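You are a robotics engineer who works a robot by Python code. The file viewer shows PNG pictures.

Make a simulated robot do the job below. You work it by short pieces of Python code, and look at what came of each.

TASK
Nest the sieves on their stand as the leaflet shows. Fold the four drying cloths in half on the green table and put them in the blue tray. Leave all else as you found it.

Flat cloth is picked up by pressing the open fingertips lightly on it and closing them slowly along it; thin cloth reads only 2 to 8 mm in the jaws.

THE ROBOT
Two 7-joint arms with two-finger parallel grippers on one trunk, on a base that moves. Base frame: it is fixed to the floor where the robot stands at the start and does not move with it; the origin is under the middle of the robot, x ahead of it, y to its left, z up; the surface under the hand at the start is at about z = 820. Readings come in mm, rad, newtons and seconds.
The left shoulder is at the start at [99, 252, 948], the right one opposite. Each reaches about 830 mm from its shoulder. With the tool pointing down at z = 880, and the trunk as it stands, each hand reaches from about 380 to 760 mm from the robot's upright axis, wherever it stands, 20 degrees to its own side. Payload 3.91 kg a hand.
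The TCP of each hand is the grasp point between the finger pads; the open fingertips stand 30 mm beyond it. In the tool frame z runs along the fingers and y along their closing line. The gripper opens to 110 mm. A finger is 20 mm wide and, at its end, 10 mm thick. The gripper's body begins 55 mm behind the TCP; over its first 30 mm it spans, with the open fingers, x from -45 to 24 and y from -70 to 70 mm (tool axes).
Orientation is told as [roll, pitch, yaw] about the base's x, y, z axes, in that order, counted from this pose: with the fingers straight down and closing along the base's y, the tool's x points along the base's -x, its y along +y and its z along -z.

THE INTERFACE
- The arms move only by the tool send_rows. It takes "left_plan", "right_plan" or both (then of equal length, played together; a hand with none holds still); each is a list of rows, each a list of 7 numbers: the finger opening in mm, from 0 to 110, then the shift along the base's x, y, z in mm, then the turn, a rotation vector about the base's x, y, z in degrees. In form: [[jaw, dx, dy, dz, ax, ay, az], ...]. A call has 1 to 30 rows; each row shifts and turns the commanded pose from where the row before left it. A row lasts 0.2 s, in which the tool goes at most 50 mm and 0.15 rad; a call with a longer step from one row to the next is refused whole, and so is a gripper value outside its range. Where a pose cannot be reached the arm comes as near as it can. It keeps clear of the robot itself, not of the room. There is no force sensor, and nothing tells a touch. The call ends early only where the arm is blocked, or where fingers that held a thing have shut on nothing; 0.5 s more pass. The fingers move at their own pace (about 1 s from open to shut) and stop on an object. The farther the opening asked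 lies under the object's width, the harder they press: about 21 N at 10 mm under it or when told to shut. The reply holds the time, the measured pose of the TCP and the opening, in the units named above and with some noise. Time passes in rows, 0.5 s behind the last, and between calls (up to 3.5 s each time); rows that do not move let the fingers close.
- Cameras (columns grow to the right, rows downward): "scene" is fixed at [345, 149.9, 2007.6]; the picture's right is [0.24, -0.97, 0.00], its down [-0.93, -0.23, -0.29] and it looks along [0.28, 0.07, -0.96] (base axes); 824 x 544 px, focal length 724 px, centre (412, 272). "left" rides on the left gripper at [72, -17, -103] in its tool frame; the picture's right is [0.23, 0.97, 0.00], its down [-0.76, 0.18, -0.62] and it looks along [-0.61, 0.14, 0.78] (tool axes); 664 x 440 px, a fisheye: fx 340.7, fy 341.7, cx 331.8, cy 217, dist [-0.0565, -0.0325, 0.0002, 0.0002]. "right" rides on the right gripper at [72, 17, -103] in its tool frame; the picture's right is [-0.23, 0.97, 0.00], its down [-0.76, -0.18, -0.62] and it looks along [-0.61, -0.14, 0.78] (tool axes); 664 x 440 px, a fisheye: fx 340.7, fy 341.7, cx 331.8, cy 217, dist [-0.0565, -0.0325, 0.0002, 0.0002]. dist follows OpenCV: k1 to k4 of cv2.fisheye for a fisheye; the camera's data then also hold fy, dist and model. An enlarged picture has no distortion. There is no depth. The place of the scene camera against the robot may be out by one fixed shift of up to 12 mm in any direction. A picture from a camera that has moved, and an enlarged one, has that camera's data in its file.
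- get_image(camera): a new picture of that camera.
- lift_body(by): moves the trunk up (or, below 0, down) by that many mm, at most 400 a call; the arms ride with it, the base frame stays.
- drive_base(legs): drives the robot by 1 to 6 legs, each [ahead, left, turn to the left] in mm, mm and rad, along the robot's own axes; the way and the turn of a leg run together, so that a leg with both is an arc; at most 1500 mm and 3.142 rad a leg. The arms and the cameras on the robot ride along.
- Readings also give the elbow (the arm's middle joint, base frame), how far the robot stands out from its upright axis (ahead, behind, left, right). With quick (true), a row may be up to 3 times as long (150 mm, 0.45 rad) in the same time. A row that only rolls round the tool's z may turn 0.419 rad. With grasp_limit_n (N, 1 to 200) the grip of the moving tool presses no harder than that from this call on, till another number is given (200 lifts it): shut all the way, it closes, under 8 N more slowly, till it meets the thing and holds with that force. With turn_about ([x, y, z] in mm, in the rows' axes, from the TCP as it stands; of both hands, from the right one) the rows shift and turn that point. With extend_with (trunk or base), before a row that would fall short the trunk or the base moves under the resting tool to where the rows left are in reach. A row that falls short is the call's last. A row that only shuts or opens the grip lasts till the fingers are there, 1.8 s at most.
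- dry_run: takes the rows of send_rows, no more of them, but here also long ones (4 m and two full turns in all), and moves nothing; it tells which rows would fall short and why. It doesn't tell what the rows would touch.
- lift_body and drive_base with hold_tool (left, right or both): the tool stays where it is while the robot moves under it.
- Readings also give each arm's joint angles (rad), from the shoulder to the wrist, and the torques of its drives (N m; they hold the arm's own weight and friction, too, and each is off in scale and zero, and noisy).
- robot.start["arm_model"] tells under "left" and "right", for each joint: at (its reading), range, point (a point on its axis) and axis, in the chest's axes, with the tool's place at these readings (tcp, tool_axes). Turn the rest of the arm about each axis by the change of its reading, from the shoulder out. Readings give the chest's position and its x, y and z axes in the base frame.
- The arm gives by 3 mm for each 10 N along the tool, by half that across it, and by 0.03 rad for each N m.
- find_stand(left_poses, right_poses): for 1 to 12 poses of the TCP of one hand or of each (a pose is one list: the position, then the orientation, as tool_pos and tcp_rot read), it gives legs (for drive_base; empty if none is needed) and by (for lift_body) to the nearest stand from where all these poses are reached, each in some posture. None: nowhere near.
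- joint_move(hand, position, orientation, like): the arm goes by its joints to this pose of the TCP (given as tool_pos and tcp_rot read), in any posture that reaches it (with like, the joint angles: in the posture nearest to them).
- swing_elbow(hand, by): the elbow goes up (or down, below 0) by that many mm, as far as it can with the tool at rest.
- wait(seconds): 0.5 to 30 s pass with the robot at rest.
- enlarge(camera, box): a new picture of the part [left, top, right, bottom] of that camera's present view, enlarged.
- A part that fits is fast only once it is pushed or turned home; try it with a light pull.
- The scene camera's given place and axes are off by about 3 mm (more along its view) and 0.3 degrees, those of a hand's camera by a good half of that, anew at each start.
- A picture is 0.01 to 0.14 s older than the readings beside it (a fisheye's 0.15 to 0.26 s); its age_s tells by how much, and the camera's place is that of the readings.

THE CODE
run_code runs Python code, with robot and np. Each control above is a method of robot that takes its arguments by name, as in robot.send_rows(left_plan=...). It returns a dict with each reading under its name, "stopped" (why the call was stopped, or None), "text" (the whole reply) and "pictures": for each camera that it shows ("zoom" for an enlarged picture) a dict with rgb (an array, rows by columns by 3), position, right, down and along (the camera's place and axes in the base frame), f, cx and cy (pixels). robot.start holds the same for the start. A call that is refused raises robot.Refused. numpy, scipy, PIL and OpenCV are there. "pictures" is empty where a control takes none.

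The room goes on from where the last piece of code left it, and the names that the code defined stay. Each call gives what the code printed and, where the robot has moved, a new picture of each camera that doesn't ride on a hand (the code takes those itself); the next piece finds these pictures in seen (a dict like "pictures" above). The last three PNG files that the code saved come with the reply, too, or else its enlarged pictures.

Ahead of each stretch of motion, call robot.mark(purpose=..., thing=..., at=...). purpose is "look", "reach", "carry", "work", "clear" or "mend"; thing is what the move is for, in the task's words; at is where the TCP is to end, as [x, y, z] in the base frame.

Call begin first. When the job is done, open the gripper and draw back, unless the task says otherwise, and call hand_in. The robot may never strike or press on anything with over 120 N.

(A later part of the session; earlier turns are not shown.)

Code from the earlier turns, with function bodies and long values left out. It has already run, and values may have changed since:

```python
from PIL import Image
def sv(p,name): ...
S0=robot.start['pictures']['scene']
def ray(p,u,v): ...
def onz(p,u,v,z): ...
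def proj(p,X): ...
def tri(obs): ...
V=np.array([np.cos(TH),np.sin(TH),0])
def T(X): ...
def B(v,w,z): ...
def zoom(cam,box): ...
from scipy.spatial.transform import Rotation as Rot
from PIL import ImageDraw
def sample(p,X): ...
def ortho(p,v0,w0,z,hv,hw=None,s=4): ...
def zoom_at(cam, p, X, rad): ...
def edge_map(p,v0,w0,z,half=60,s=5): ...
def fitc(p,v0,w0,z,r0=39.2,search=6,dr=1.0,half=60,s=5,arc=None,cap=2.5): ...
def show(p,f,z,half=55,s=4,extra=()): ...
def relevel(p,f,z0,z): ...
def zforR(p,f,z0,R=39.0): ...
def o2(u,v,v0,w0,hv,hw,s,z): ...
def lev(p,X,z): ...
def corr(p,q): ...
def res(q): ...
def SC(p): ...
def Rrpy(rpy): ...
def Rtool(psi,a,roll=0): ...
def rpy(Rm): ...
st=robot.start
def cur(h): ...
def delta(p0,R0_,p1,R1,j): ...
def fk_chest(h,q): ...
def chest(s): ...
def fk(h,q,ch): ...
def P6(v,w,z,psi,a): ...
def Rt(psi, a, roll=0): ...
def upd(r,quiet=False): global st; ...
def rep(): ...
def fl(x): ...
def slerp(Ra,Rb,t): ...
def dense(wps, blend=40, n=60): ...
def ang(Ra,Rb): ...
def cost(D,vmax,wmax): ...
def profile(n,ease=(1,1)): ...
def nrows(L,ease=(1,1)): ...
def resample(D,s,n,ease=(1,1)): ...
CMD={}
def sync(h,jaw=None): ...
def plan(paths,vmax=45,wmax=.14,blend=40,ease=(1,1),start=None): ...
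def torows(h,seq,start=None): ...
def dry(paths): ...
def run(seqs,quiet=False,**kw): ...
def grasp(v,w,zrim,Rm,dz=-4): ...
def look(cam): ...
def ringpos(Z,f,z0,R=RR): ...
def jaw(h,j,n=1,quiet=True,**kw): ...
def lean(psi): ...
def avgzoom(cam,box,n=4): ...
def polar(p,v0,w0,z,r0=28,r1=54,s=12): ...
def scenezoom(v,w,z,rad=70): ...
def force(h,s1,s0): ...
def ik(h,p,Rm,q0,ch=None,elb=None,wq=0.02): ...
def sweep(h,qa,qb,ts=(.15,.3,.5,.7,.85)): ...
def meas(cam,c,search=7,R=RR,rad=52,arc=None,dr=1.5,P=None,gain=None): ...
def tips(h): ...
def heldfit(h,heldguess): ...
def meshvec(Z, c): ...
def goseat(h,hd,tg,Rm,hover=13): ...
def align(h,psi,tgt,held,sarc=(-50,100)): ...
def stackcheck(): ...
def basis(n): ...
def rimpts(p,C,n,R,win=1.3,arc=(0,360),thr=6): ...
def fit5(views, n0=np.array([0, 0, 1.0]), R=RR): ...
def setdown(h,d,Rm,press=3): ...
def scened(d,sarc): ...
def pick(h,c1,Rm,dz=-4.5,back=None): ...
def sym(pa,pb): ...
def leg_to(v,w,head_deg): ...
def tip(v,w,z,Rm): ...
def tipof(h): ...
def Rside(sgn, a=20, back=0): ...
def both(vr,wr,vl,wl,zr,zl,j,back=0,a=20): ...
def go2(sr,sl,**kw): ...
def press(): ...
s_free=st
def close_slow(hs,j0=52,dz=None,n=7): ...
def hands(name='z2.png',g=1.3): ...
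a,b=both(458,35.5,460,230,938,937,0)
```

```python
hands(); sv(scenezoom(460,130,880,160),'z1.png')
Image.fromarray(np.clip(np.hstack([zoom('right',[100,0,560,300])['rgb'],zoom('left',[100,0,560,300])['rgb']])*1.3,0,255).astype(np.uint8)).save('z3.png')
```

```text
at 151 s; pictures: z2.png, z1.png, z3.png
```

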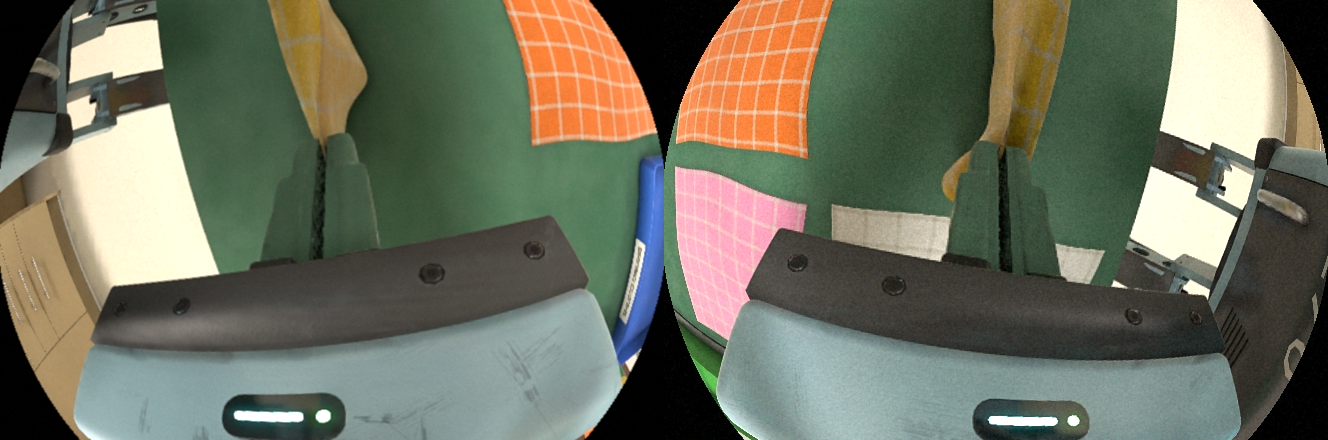

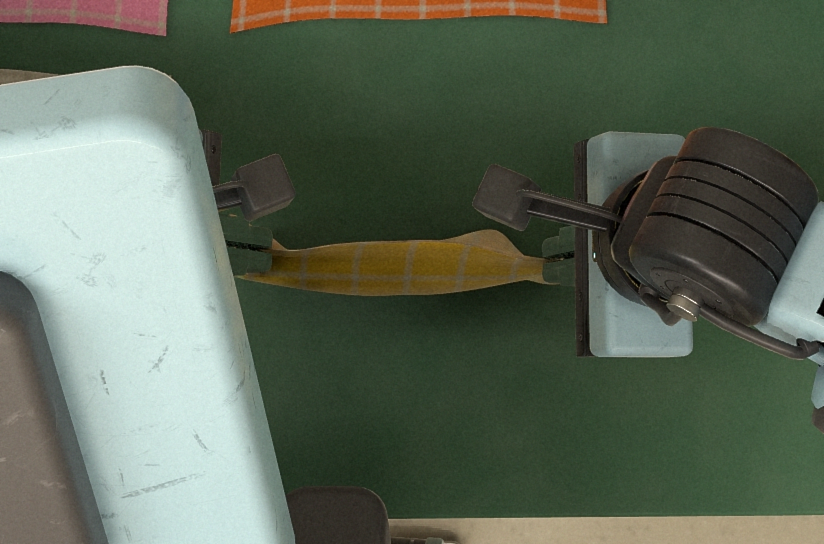

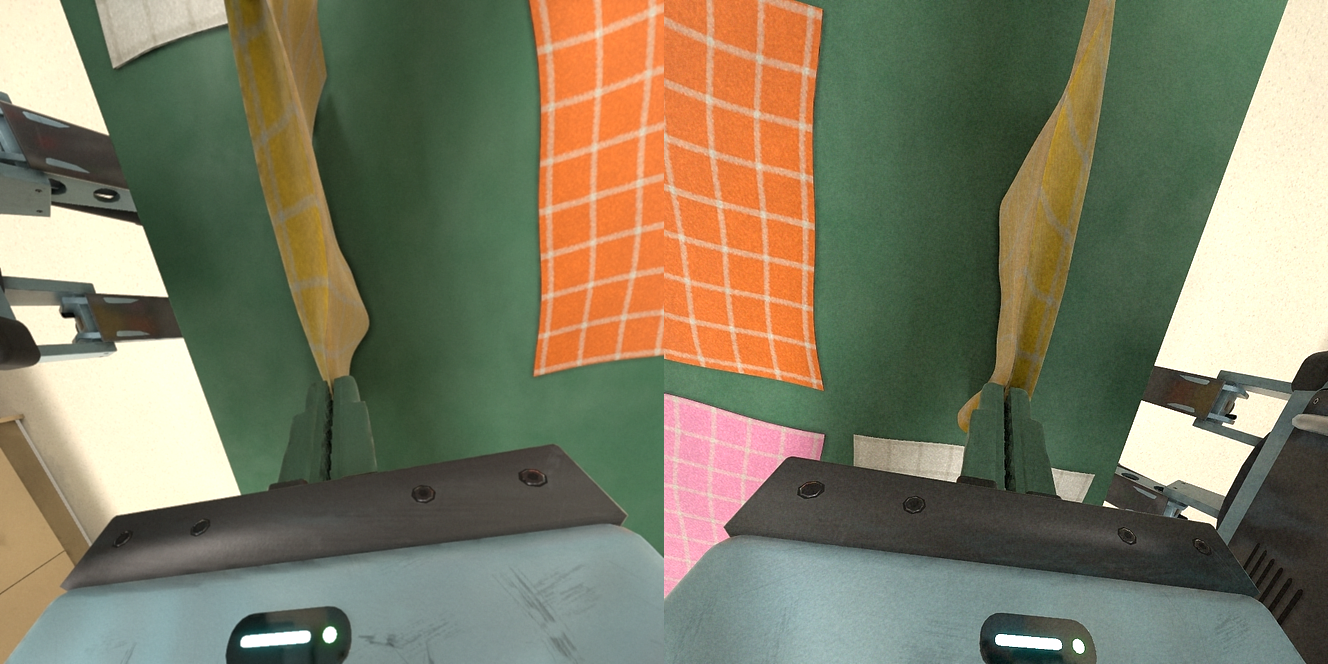

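```python
w1=both(474,35.5,474,230,958,957,0,0); w2=both(520,35.5,520,230,908,907,0,8); w3=both(598,35.5,596,230,834,833,0,20)
pl=plan({'right':[w1[0]+(10,),w2[0],w3[0]],'left':[w1[1]+(10,),w2[1],w3[1]]},vmax=16); print(len(pl['left']),dry(pl)); run(pl,quiet=True); press()
```

```text
15 every row is in reach
right tip [598.26  34.98 834.38] pressed 0.4 force [ -0.12   5.61 -14.54] jaw 2.2
left tip [596.48 228.53 832.88] pressed -0.1 force [ 0.39 -1.06 -5.35] jaw 2.0
at 155 s; pictures: scene
```

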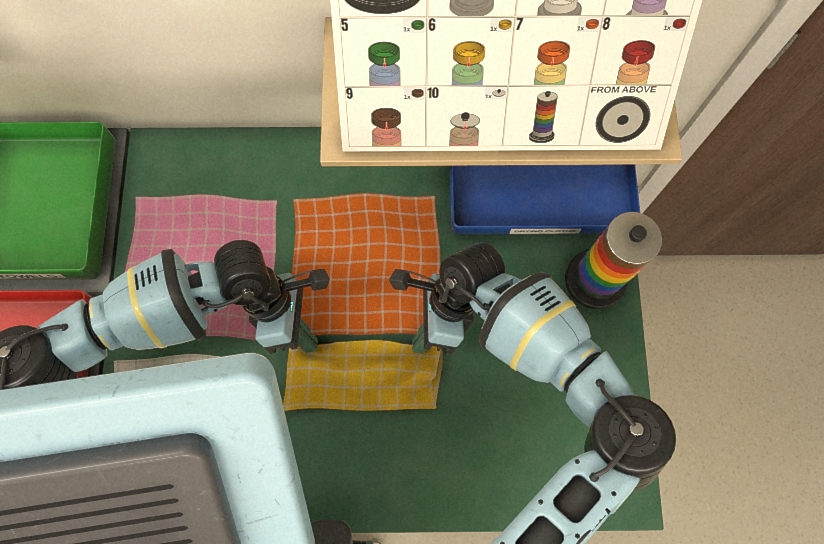

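```python
hands(); 
def tableview(v0,w0,hv,hw,s=3,z=825,name='z1.png'):
    X=np.array([B(v0+a*hv,w0+b*hw,z) for a in (-1,1) for b in (-1,1)]); uv=proj(SC(S0),X)
    Z=SC(zoom('scene',[max(0,uv[:,0].min()),max(0,uv[:,1].min()),min(824,uv[:,0].max()),min(544,uv[:,1].max())]))
    im=Image.fromarray(np.clip(ortho(Z,v0,w0,z,hv,hw,s=s)*1.2,0,255).astype(np.uint8)); d=ImageDraw.Draw(im)
    for v in range(int(np.ceil((v0-hv)/50)*50),int(v0+hv),50): y=(v0+hv-v)*s; d.line([0,y,12,y],fill='white'); d.text((14,y-5),str(v),fill='white')
    for w in range(int(np.ceil((w0-hw)/50)*50),int(w0+hw),50): x=(w0+hw-w)*s; d.line([x,0,x,12],fill='white'); d.text((x+3,12),str(w),fill='white')
    im.save(name); return Z
tableview(520,130,130,180)
```

```text
at 155 s; pictures: z2.png, z1.png
```

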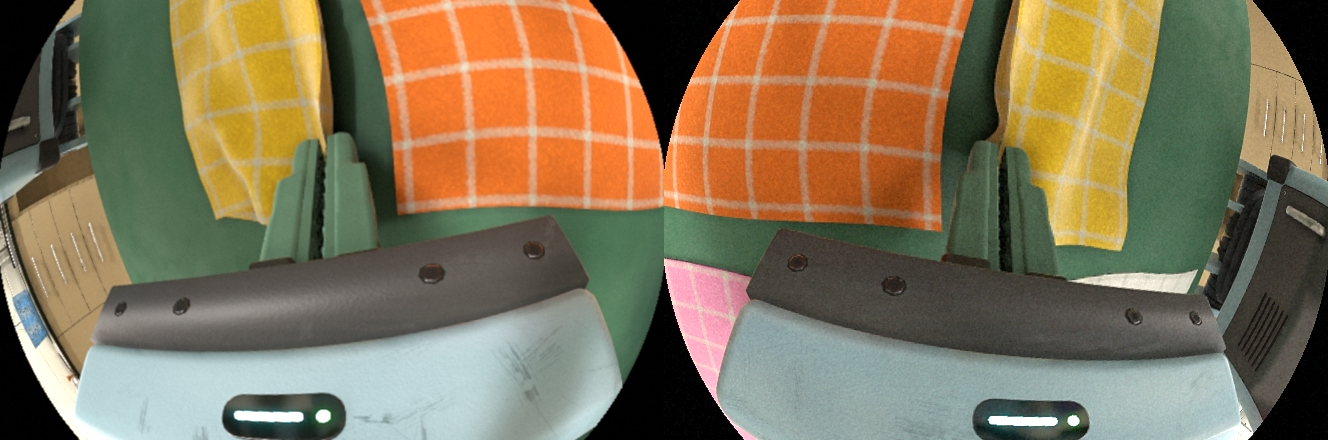

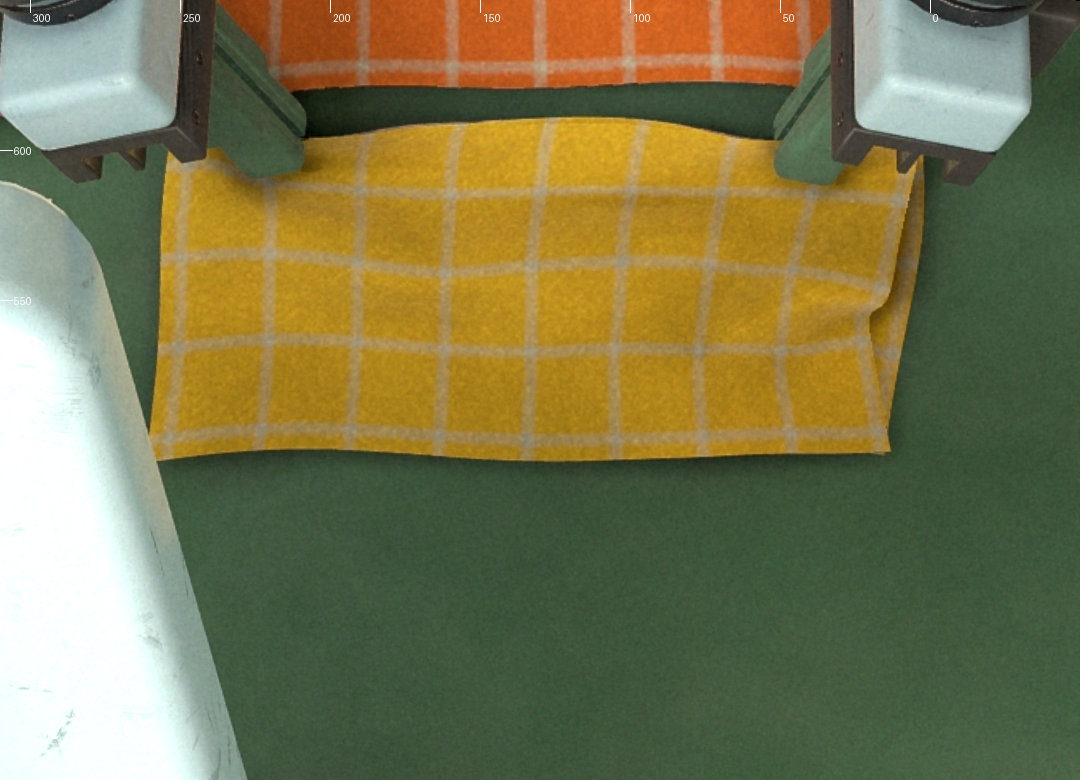

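```python
robot.mark(purpose='clear',thing='yellow drying cloth',at=fl(B(620,36,905)))
o1=both(600,35.5,598,230,835,834,22,20); o2=both(622,35.5,620,230,880,879,30,15)
run({'right':[o1[0]],'left':[o1[1]]},quiet=True)
run({'right':[o1[0][:2]+(24.,)],'left':[o1[1][:2]+(24.,)]},quiet=True) if st['right_gripper_width']<15 else None
go2(o2[0],o2[1],vmax=14,quiet=True); press()
```

```text
right tip [622.24  34.96 879.88] pressed -0.1 force [ -3.43   3.67 -13.27] jaw 28.2
left tip [620.63 228.92 879.29] pressed 0.3 force [-1.04  0.35 -5.42] jaw 30.9
at 157 s; pictures: scene
```

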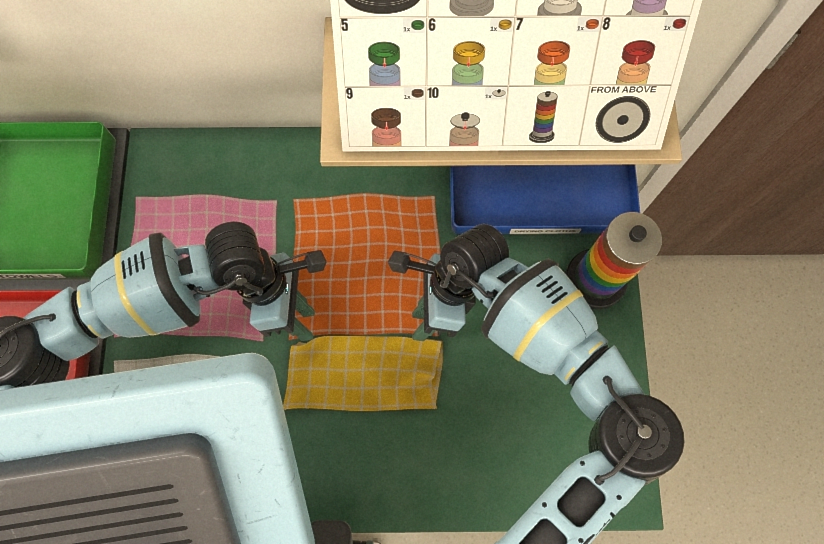

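```python
hands(); tableview(540,130,110,180)
```

```text
at 157 s; pictures: z2.png, z1.png
```

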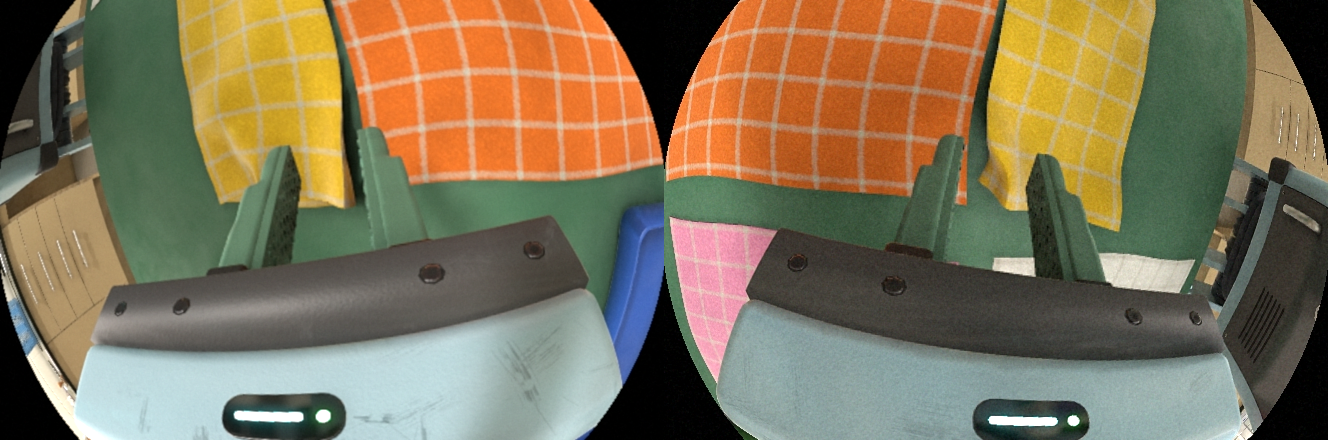

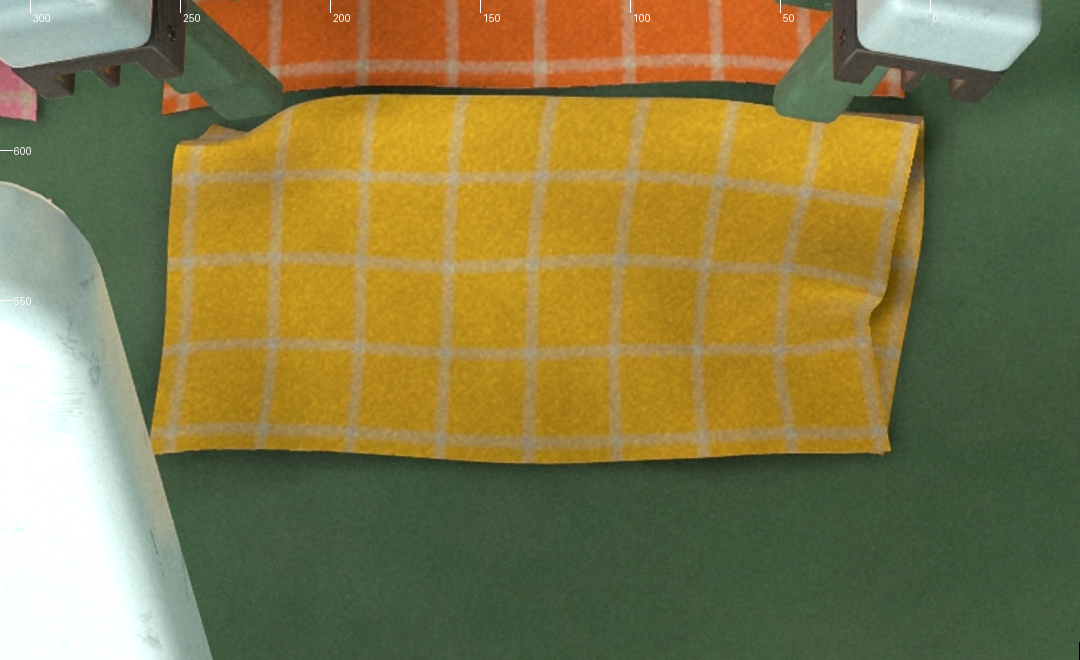

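```python
robot.mark(purpose='reach',thing='orange drying cloth',at=fl(B(748,36,852)))
t0=st['clock']
upd(robot.drive_base(legs=[[55,0,0]],hold_tool='both')); sync('left');sync('right'); print(st['clock']-t0,T(list(st['robot x, y, heading'][:2])+[0]))
stg=[both(748,36,742,232,850,849,52,-10,25),both(748,36,742,232,820,819,52,0,25),both(735,36,735,232,862,861,0,-18,25),both(712,36,712,232,955,954,0,-22,25),both(840,36,840,232,842,841,0,-25,25),both(900,36,900,232,838,837,0,-25,25),both(895,36,895,232,880,879,25,-27,25)]
print(dry({'right':[s[0] for s in stg],'left':[s[1] for s in stg]}))
Ra=Rt(-85,25);Rb=Rt(-80,47)
print(dry({'right':[(tip(820,20,870,Ra),Ra,50),(tip(840,20,824,Ra),Ra,50),(tip(860,-20,890,Rb),Rb,0),(tip(890,-200,890,Rb),Rb,0),(tip(890,-272,848,Rb),Rb,0)],'left':[(B(650,480,950),Rside(-1),50)]*5}))
def RY(side,a=15): return Rot.from_rotvec(V*np.radians(-side)).as_matrix()@Rt(0,a)
print(T(RY(45)[:,2]))
print(dry({'right':[(tip(820,20,870,RY(0,25)),RY(0,25),50),(tip(840,20,824,RY(0,25)),RY(0,25),50),(tip(860,-20,890,RY(30,20)),RY(30,20),0),(tip(890,-200,890,RY(45)),RY(45),0),(tip(890,-272,848,RY(45)),RY(45),0)],'left':[(B(650,480,950),Rside(-1),50)]*5}))
```

```text
STOPPED: stopped in leg 1: the robot was blocked (the scanner: something stands in the base's way); the commanded pose is now the measured one
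left tcp [628.72 229.38 909.9 ] jaw 30.9 elb [ 552.94  577.17 1069.  ] q [ 1.79  0.19 -1.43  1.47 -1.46  1.38 -0.29]
right tcp [630.03  34.05 910.9 ] jaw 28.2 elb [ 436.36 -218.22 1129.  ] q [ 1.98  0.97 -1.68  1.73 -1.19  1.39 -0.84]
t 160.1 base [91.5, 322.4, 0.236] chest [ 209.05  293.17 1150.6 ] bow 26.3 out [570.0, 290.0, 350.0, 580.0] [-405.0, 109.0]
2.799999999999983 [166.27 290.98   0.  ]
every row is in reach
right hand would fall short: row 4, 5 (row 4: the arm is stretched; short by 22.0 mm and 0.0 rad; the last pose is in reach with the trunk moved by -100.0 mm; with extend_with the robot looks for a place from which the rows are in reach)
[ 0.26 -0.68 -0.68]
right hand would fall short: row 5 (row 5: the arm is stretched; short by 31.0 mm and 0.0 rad; the last pose is in reach with the trunk moved by -50.0 mm; with extend_with the robot looks for a place from which the rows are in reach)
at 160 s; pictures: scene
```

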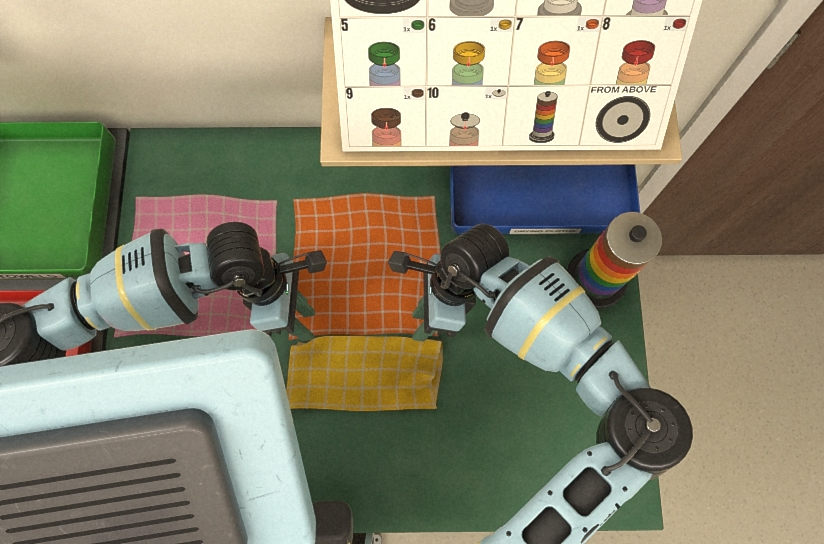

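```python
def RY(side,a=20): return Rot.from_rotvec(V*np.radians(-side)).as_matrix()@Rt(0,a)
for e in [(875,-265,20),(895,-265,27),(895,-270,28)]:
    print(e,dry({'right':[(tip(835,20,870,RY(0,25)),RY(0,25),50),(tip(850,20,824,RY(0,25)),RY(0,25),50),(tip(860,-20,895,RY(25,27)),RY(25,27),0),(tip(e[0],-200,890,RY(43,e[2])),RY(43,e[2]),0),(tip(e[0],e[1],845,RY(44,e[2])),RY(44,e[2]),0)],'left':[(B(650,480,950),Rside(-1),50)]*5}))
h0=both(745,34,742,227,850,849,52,-10,25)
pl=plan({'right':[both(690,35,690,228,868,867,52,-2,23)[0],h0[0]],'left':[both(690,35,690,228,868,867,52,-2,23)[1],h0[1]]},vmax=30); print(dry(pl)); run(pl); upd(robot.wait(seconds=.5),True)
def handortho(v0,w0,zr=824.8,zl=822.2,hv=150,hw=150,s=2.5):
    ZA=zoom('right',[40,0,624,440]); ZBl=zoom('left',[40,0,624,440]); ims=[]
    for Z,z in ((ZA,zr),(ZBl,zl)):
        im=Image.fromarray(np.clip(ortho(Z,v0,w0,z,hv,hw,s=s)*1.3,0,255).astype(np.uint8)); d=ImageDraw.Draw(im)
        for v in range(int(np.ceil((v0-hv)/50)*50),int(v0+hv),50): y=(v0+hv-v)*s; d.line([0,y,12,y],fill='white'); d.text((14,y-5),str(v),fill='white')
        for w in range(int(np.ceil((w0-hw)/50)*50),int(w0+hw),50): x=(w0+hw-w)*s; d.line([x,0,x,12],fill='white'); d.text((x+3,12),str(w),fill='white')
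        ims.append(np.array(im))
    Image.fromarray(np.hstack(ims)).save('z1.png'); return ZA,ZBl
ZA,ZBl=handortho(745,130)
```

```text
(875, -265, 20) every row is in reach
(895, -265, 27) every row is in reach
(895, -270, 28) every row is in reach
every row is in reach
left tcp [737.12 231.19 880.1 ] jaw 52.0 elb [ 550.88  577.58 1061.  ] q [ 1.78  0.19 -1.47  1.33 -1.78  1.09 -0.49]
right tcp [739.18  30.11 880.5 ] jaw 52.3 elb [ 448.84 -204.82 1106.  ] q [ 1.88  0.91 -1.62  1.54 -1.36  1.02 -1.09]
t 161.8 base [91.5, 322.4, 0.236] chest [ 209.02  293.07 1150.5 ] bow 26.3 out [620.0, 290.0, 350.0, 560.0] [-405.0, 109.0]
right err [-0.37 -0.27 -0.44] rot [0.06 0.14 0.13]
left err [0.58 0.58 0.16] rot [-0.12  0.09 -0.2 ]
at 162 s; pictures: scene, z1.png
```

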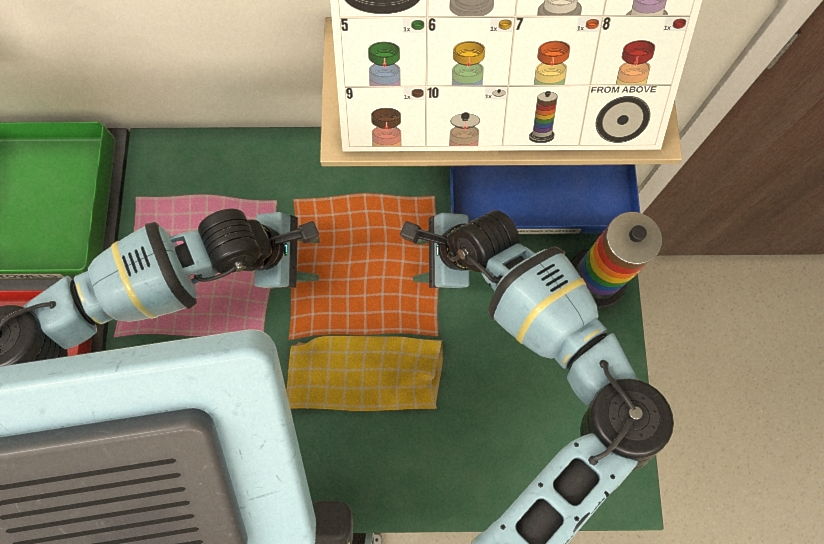

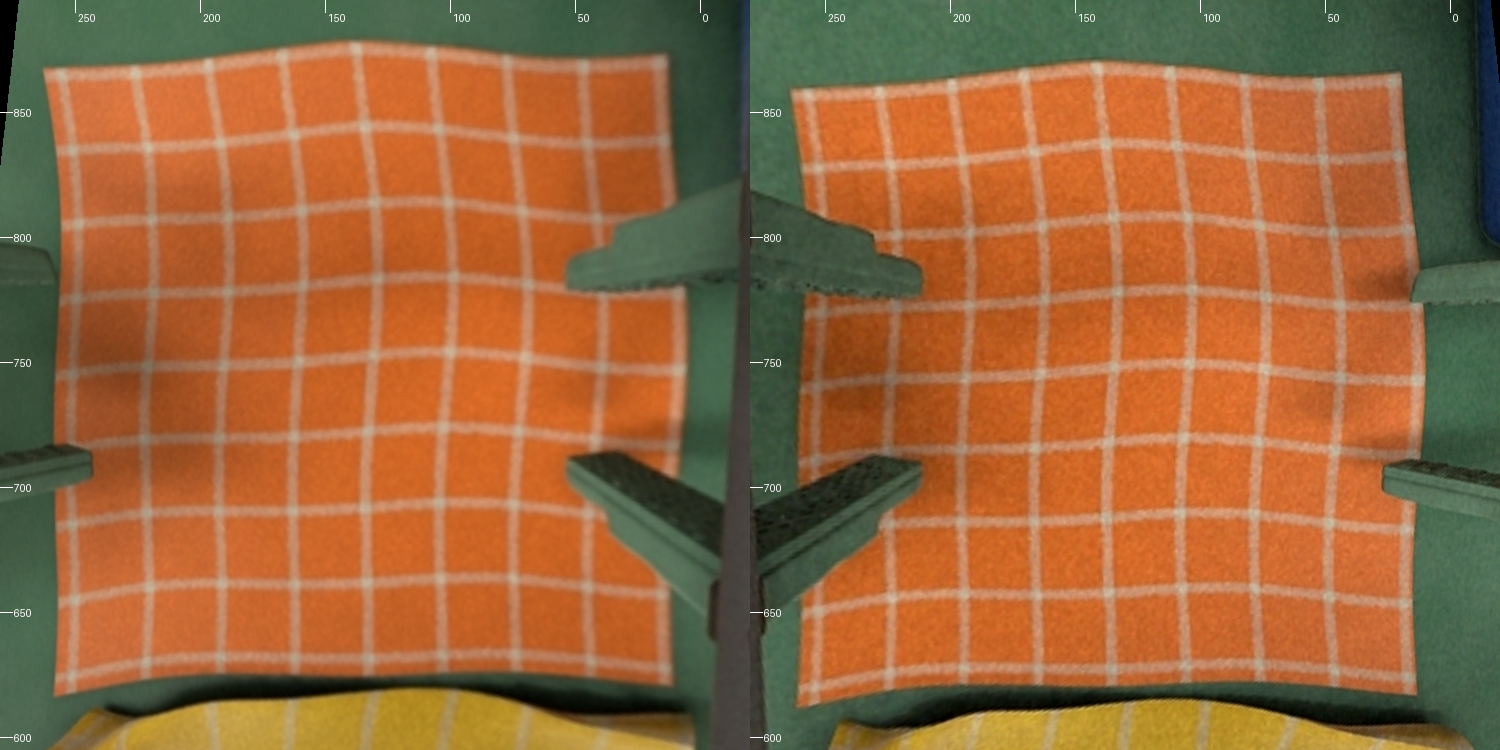

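```python
s_free=st
a,b=both(747.4,35,741,231,822,816.5,52,0,25)
go2(a,b,vmax=12,quiet=True); pr=press()
```

```text
right tip [747.53  35.01 822.91] pressed 0.9 force [-1.28  1.01  1.38] jaw 52.3
left tip [741.16 230.64 819.41] pressed 2.9 force [0.63 1.28 4.36] jaw 52.0
at 164 s; pictures: scene
```

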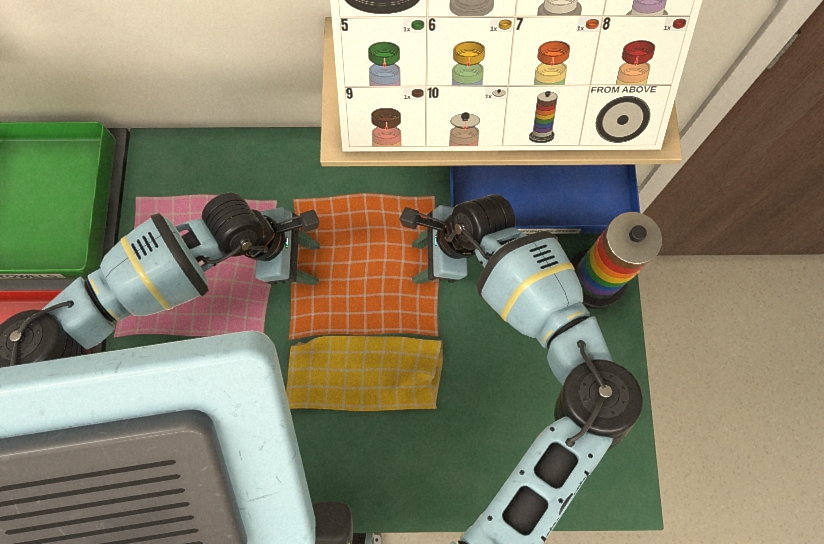

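```python
def close_slow(hs,j0=52,dz=None,n=9,shift=None):
    seq={}
    for h in hs:
        p,Rm,_=CMD[h]; d=(dz or {}).get(h,0)
        js=list(np.linspace(j0,12,n)[1:])+[6,0]
        seq[h]=[(p+np.array([0,0,d*min(1,(i+1)/3)+.02*i]),Rm,j) for i,j in enumerate(js)]
        seq[h].append(seq[h][-1])
    run(seq,quiet=True)
robot.mark(purpose='work',thing='orange drying cloth',at=fl(both(898,35,898,231,838,837,0,-25,25)[0][0]))
t0=st['clock']; close_slow(('right','left'),dz={'right':-.9,'left':.9}); press(); print(st['clock']-t0)
hands(); tableview(745,130,150,180,s=2.5)
```

```text
right tip [747.24  35.26 822.81] pressed 1.5 force [-4.11 -1.27  4.93] jaw 2.3
left tip [740.34 230.89 819.2 ] pressed 1.6 force [0.87 0.11 3.07] jaw 0.0
5.300000000000011
at 169 s; pictures: scene, z2.png, z1.png
```

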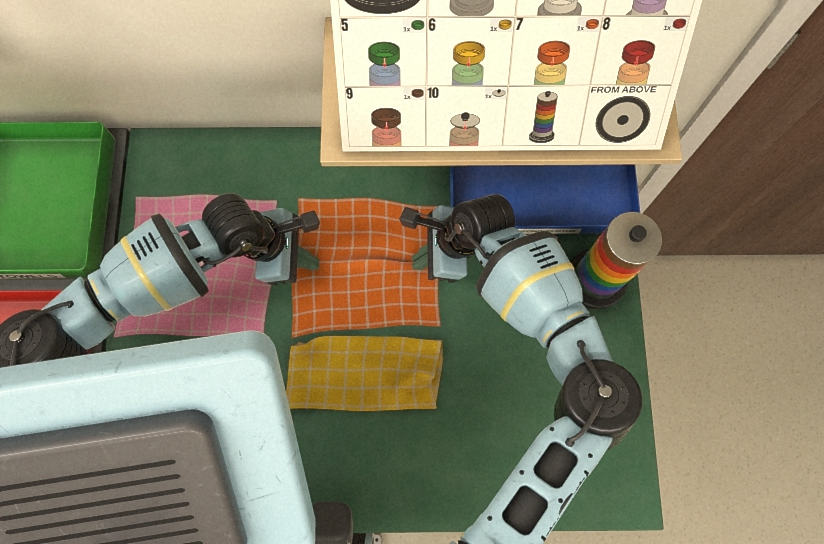

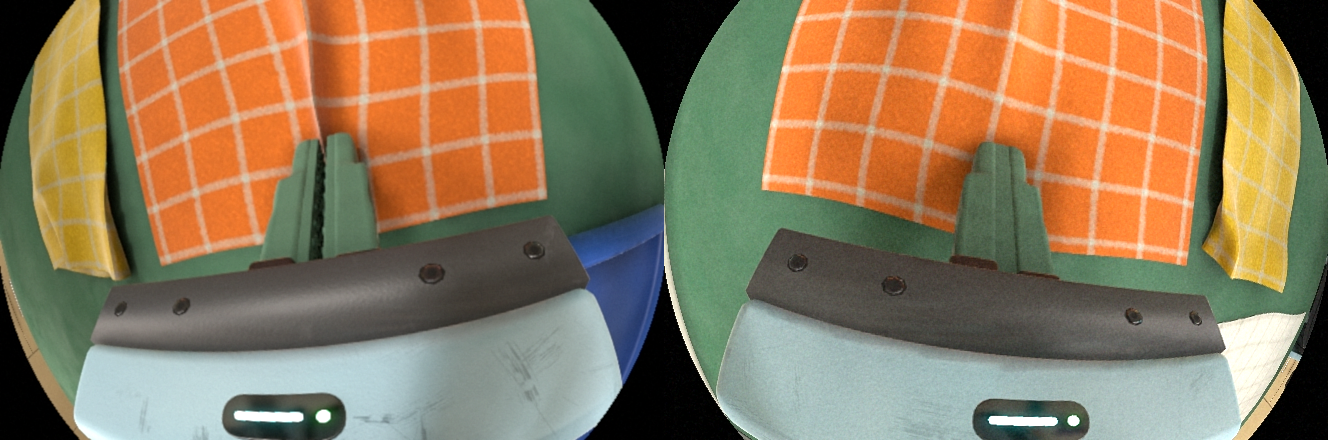

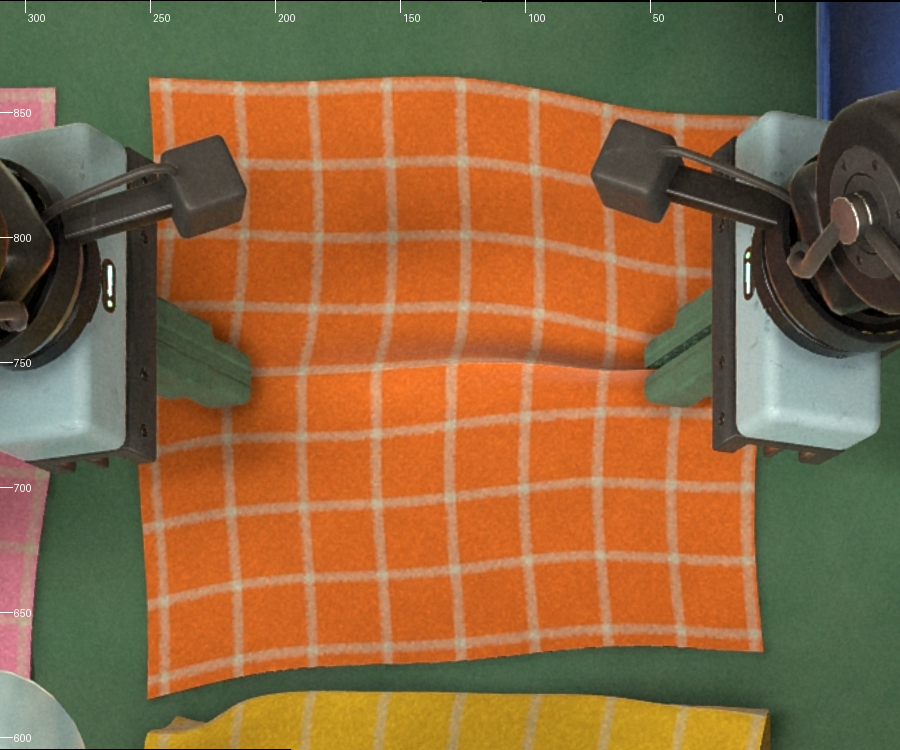

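```python
robot.mark(purpose='mend',thing='orange drying cloth',at=fl(CMD['left'][0]))
R15=Rside(-1,14)
run(plan({'left':[(tip(741,231,830,Rside(-1,22)),Rside(-1,22),0)]},vmax=12),quiet=True)
run({'left':[(tip(741,229,833,Rside(-1,18)),Rside(-1,18),54),(tip(741,228,832,R15),R15,54),(tip(741,228,831,R15),R15,54),(tip(741,228,828,R15),R15,54)]},quiet=True)
run(plan({'left':[(tip(741,228,816.3,R15),R15,54)]},vmax=8),quiet=True); press()
def close_steps(hs,js=(47,40,33,26,19,12,0,0)):
    run({h:[(CMD[h][0],CMD[h][1],j) for j in js] for h in hs},quiet=True)
close_steps(['left'],js=(47,40,33)); press(); hands('z3.png')
```

```text
right tip [747.24  35.26 822.81] pressed 1.5 force [-4.43 -1.04  4.52] jaw 2.3
left tip [740.91 228.59 819.07] pressed 2.8 force [-1.24  2.04  5.67] jaw 54.2
right tip [747.3   35.23 822.8 ] pressed 1.5 force [-1.85 -0.28  2.61] jaw 2.3
left tip [739.62 227.87 819.07] pressed 2.8 force [-2.92  2.03  4.36] jaw 33.3
at 173 s; pictures: scene, z3.png
```

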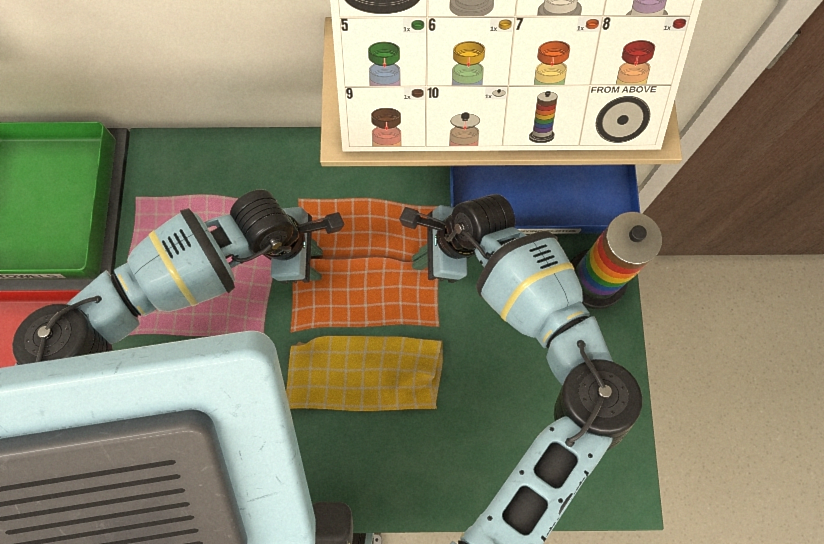

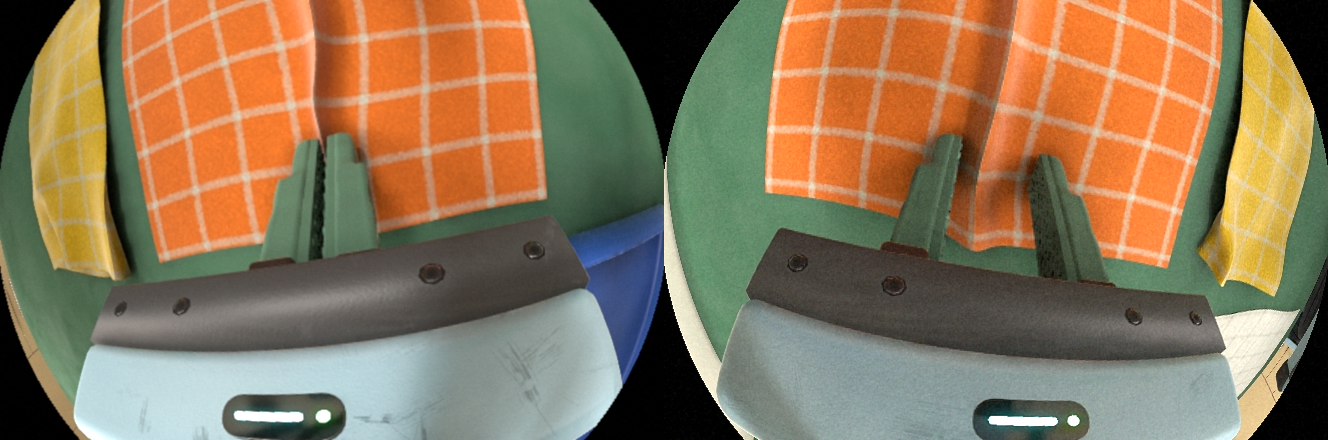

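```python
close_steps(['left'],js=(26,19,12,0,0)); press(); hands(); tableview(745,130,150,180,s=2.5)
```

```text
right tip [747.24  35.26 822.81] pressed 1.5 force [-3.15  0.19  4.15] jaw 2.3
left tip [741.68 227.75 818.78] pressed 2.5 force [ 2.59 -0.19  3.69] jaw 2.2
at 176 s; pictures: scene, z2.png, z1.png
```

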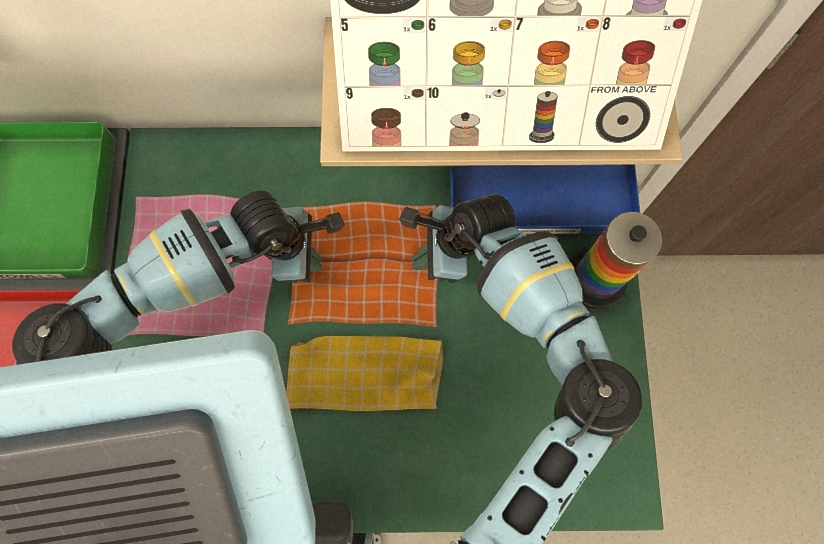

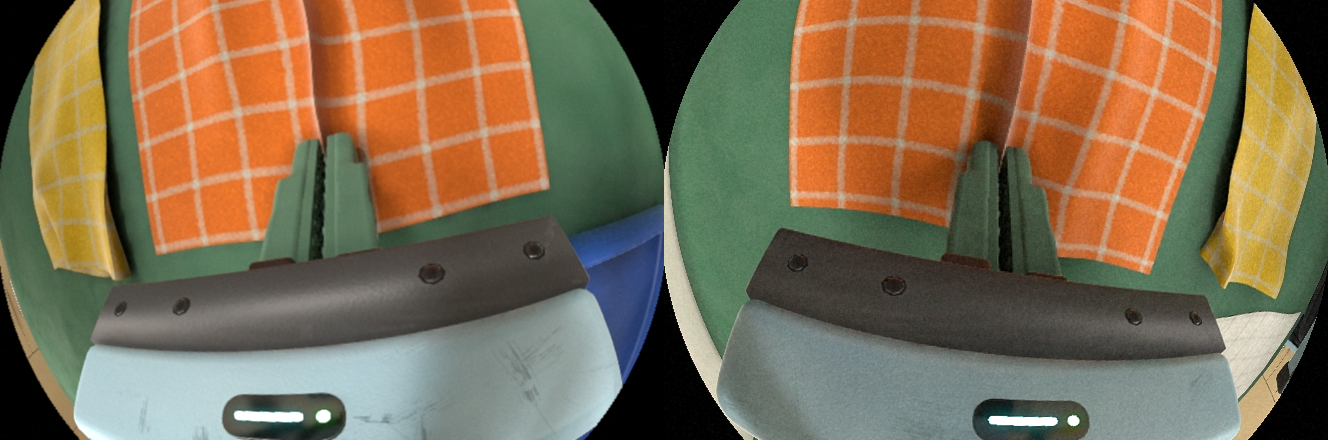

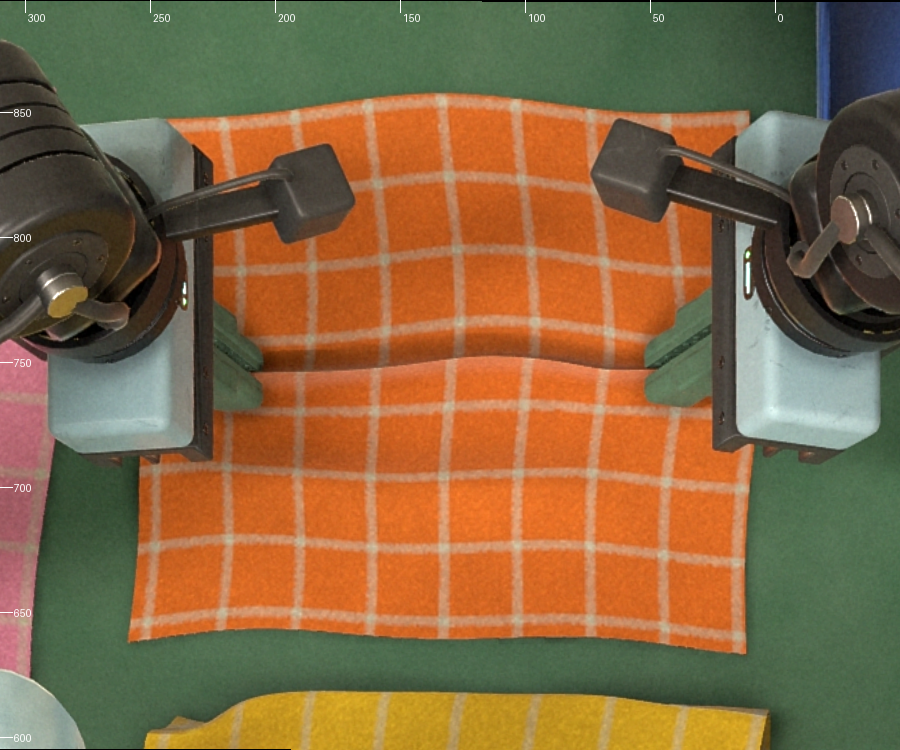

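```python
def two(v,z,back,j=0,ar=25,al=14,wr=35,wl=228.5,dv=-5,dz=-3.5):
    A,Bm=Rside(1,ar,back),Rside(-1,al,back); return (tip(v,wr,z,A),A,j),(tip(v+dv,wl,z+dz,Bm),Bm,j)
def path2(ws,bl=None,**kw):
    return plan({'right':[w[0]+((bl[i],) if bl else ()) for i,w in enumerate(ws)],'left':[w[1]+((bl[i],) if bl else ()) for i,w in enumerate(ws)]},**kw)
up=path2([two(740,865,-16),two(714,948,-20),two(722,962,-21),two(772,905,-24),two(842,845,-28),two(902,839,-30)],bl=[20,8,8,20,20,0],vmax=17)
print(len(up['left']),dry({h:s[::2] for h,s in up.items()}))
run(up,quiet=True); press()
```

```text
24 every row is in reach
right tip [901.43  35.07 838.16] pressed -0.8 force [-2.71 -0.78 -2.34] jaw 2.3
left tip [896.34 228.2  835.45] pressed -0.0 force [-2.39  0.33  0.11] jaw 2.3
at 181 s; pictures: scene
```

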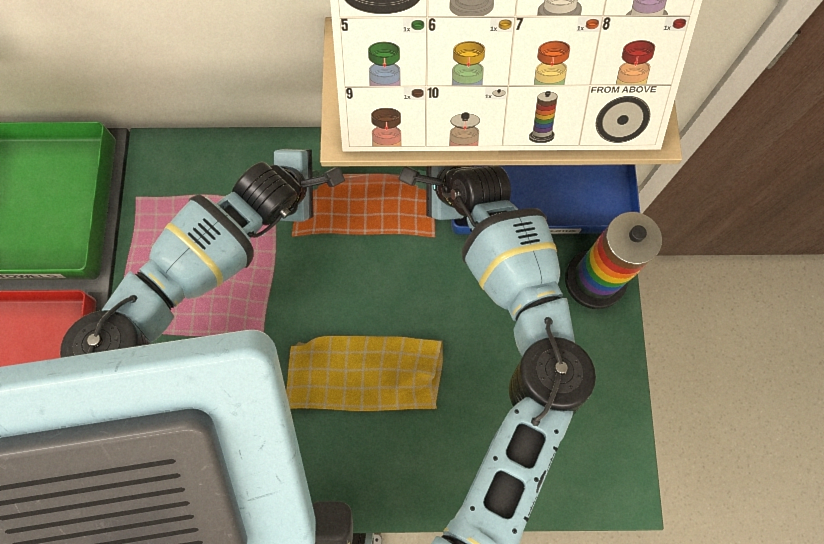

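```python
hands(); tableview(810,110,130,200,s=2.5)
```

```text
at 181 s; pictures: z2.png, z1.png
```

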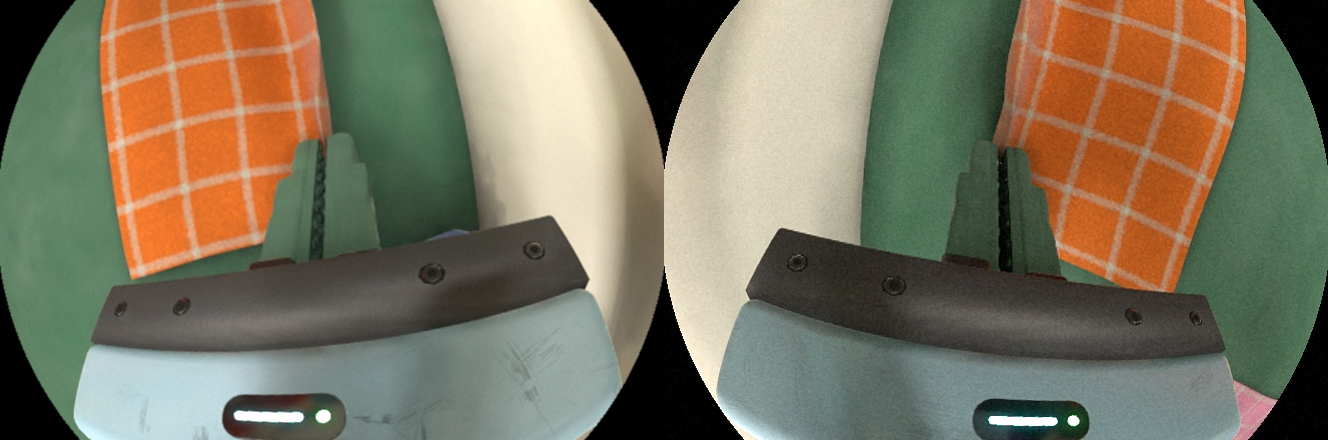

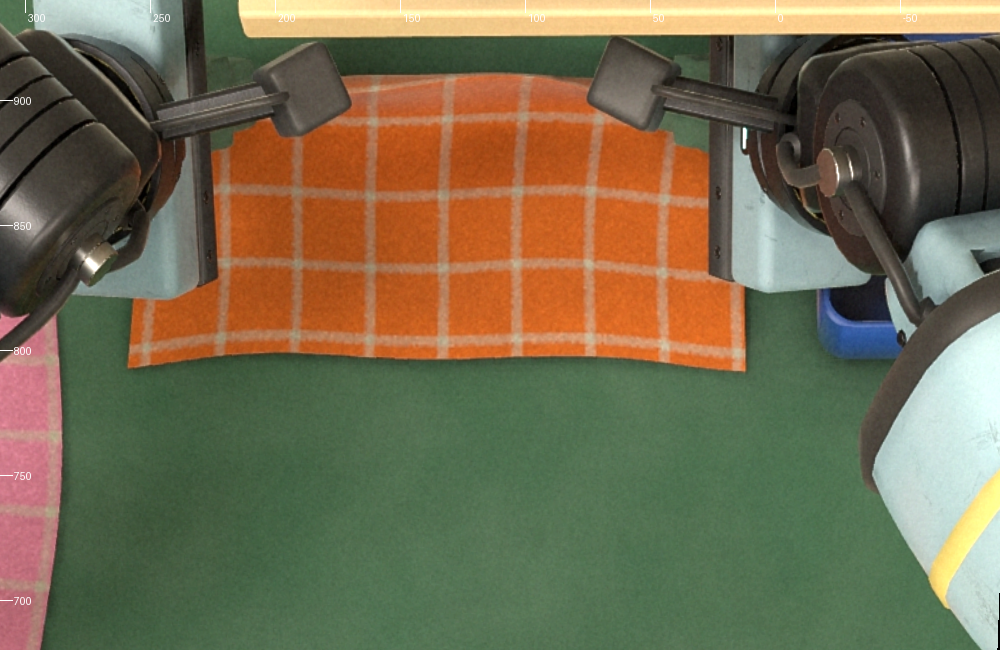

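```python
ws=[two(906,846,-30,wr=45,wl=238.5),two(917,840,-31,wr=58,wl=251.5)]
pl=path2(ws,bl=[5,0],vmax=9); print(dry(pl)); run(pl,quiet=True); press()
robot.mark(purpose='clear',thing='orange drying cloth',at=fl(B(880,50,905)))
o1=two(918,841,-31,20,wr=58,wl=251.5); run({'right':[o1[0]]*3,'left':[o1[1]]*3},quiet=True); print(st['right_gripper_width'],st['left_gripper_width'])
o2=two(918,872,-31,24,wr=58,wl=251.5)
Ry=RY(0,25); RLw=Rside(-1,14,-15)
pl=plan({'right':[o2[0]+(15,),(tip(868,45,872,Ry),Ry,50)],'left':[o2[1]+(15,),(tip(790,400,890,RLw),RLw,54)]},vmax=30); print(len(pl['left']),dry(pl)); run(pl)
```

```text
every row is in reach
right tip [917.32  58.02 839.53] pressed -0.4 force [ 0.1  -0.09 -3.99] jaw 2.3
left tip [911.93 251.89 836.37] pressed -0.1 force [-3.63  1.13  0.41] jaw 2.3
20.3 20.3
15 every row is in reach
left tcp [781.87 397.41 920.6 ] jaw 53.2 elb [ 533.42  677.7  1106.1 ] q [ 1.91  0.5  -1.51  1.46 -1.75  1.21 -0.63]
right tcp [864.37  44.77 903.5 ] jaw 50.8 elb [ 522.78 -110.83 1129.9 ] q [ 2.01  0.56 -1.75  1.2  -1.81  1.05  0.74]
t 186.7 base [91.5, 322.4, 0.236] chest [ 209.05  293.17 1150.7 ] bow 26.3 out [740.0, 290.0, 460.0, 470.0] [-405.0, 109.0]
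right err [-0.02 -0.23  0.08] rot [ 0.16  0.24 -0.02]
left err [ 0.03 -0.14  0.15] rot [ 0.06 -0.08  0.14]
at 187 s; pictures: scene
```

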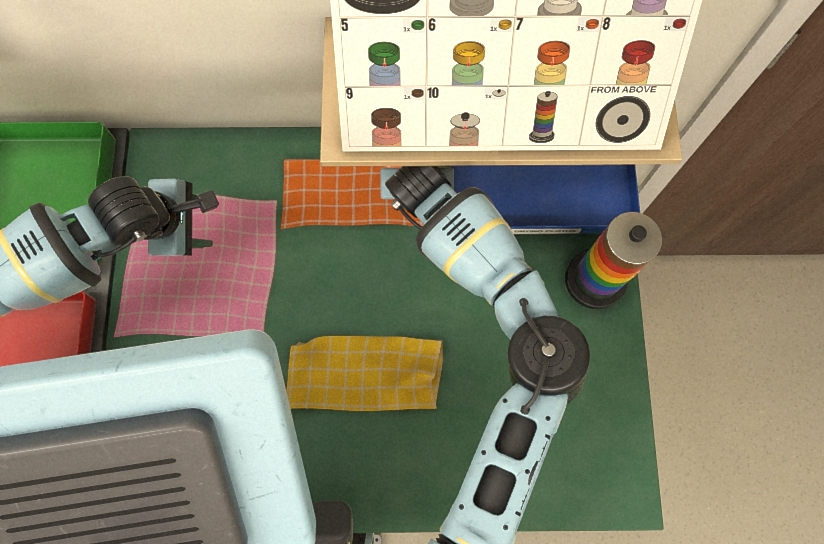

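```python
tableview(850,60,110,260,s=2.3)
Z=zoom('right',[100,0,564,300]); sv(Z,'z2.png')
def horth(h,v0,w0,z,hv,hw,s,name,box=[100,0,564,330],g=1.3):
    Z=zoom(h,box); im=Image.fromarray(np.clip(ortho(Z,v0,w0,z,hv,hw,s=s)*g,0,255).astype(np.uint8)); d=ImageDraw.Draw(im)
    for v in range(int(np.ceil((v0-hv)/25)*25),int(v0+hv),25): y=(v0+hv-v)*s; d.line([0,y,12,y],fill='white'); d.text((14,y-5),str(v),fill='white')
    for w in range(int(np.ceil((w0-hw)/25)*25),int(w0+hw),25): x=(w0+hw-w)*s; d.line([x,0,x,12],fill='white'); d.text((x+3,12),str(w),fill='white')
    im.save(name); return Z
horth('right',880,40,828,90,100,4,'z3.png'); print(tipof('right'))
```

```text
[867.88  44.88 872.07]
at 187 s; pictures: z1.png, z2.png, z3.png
```

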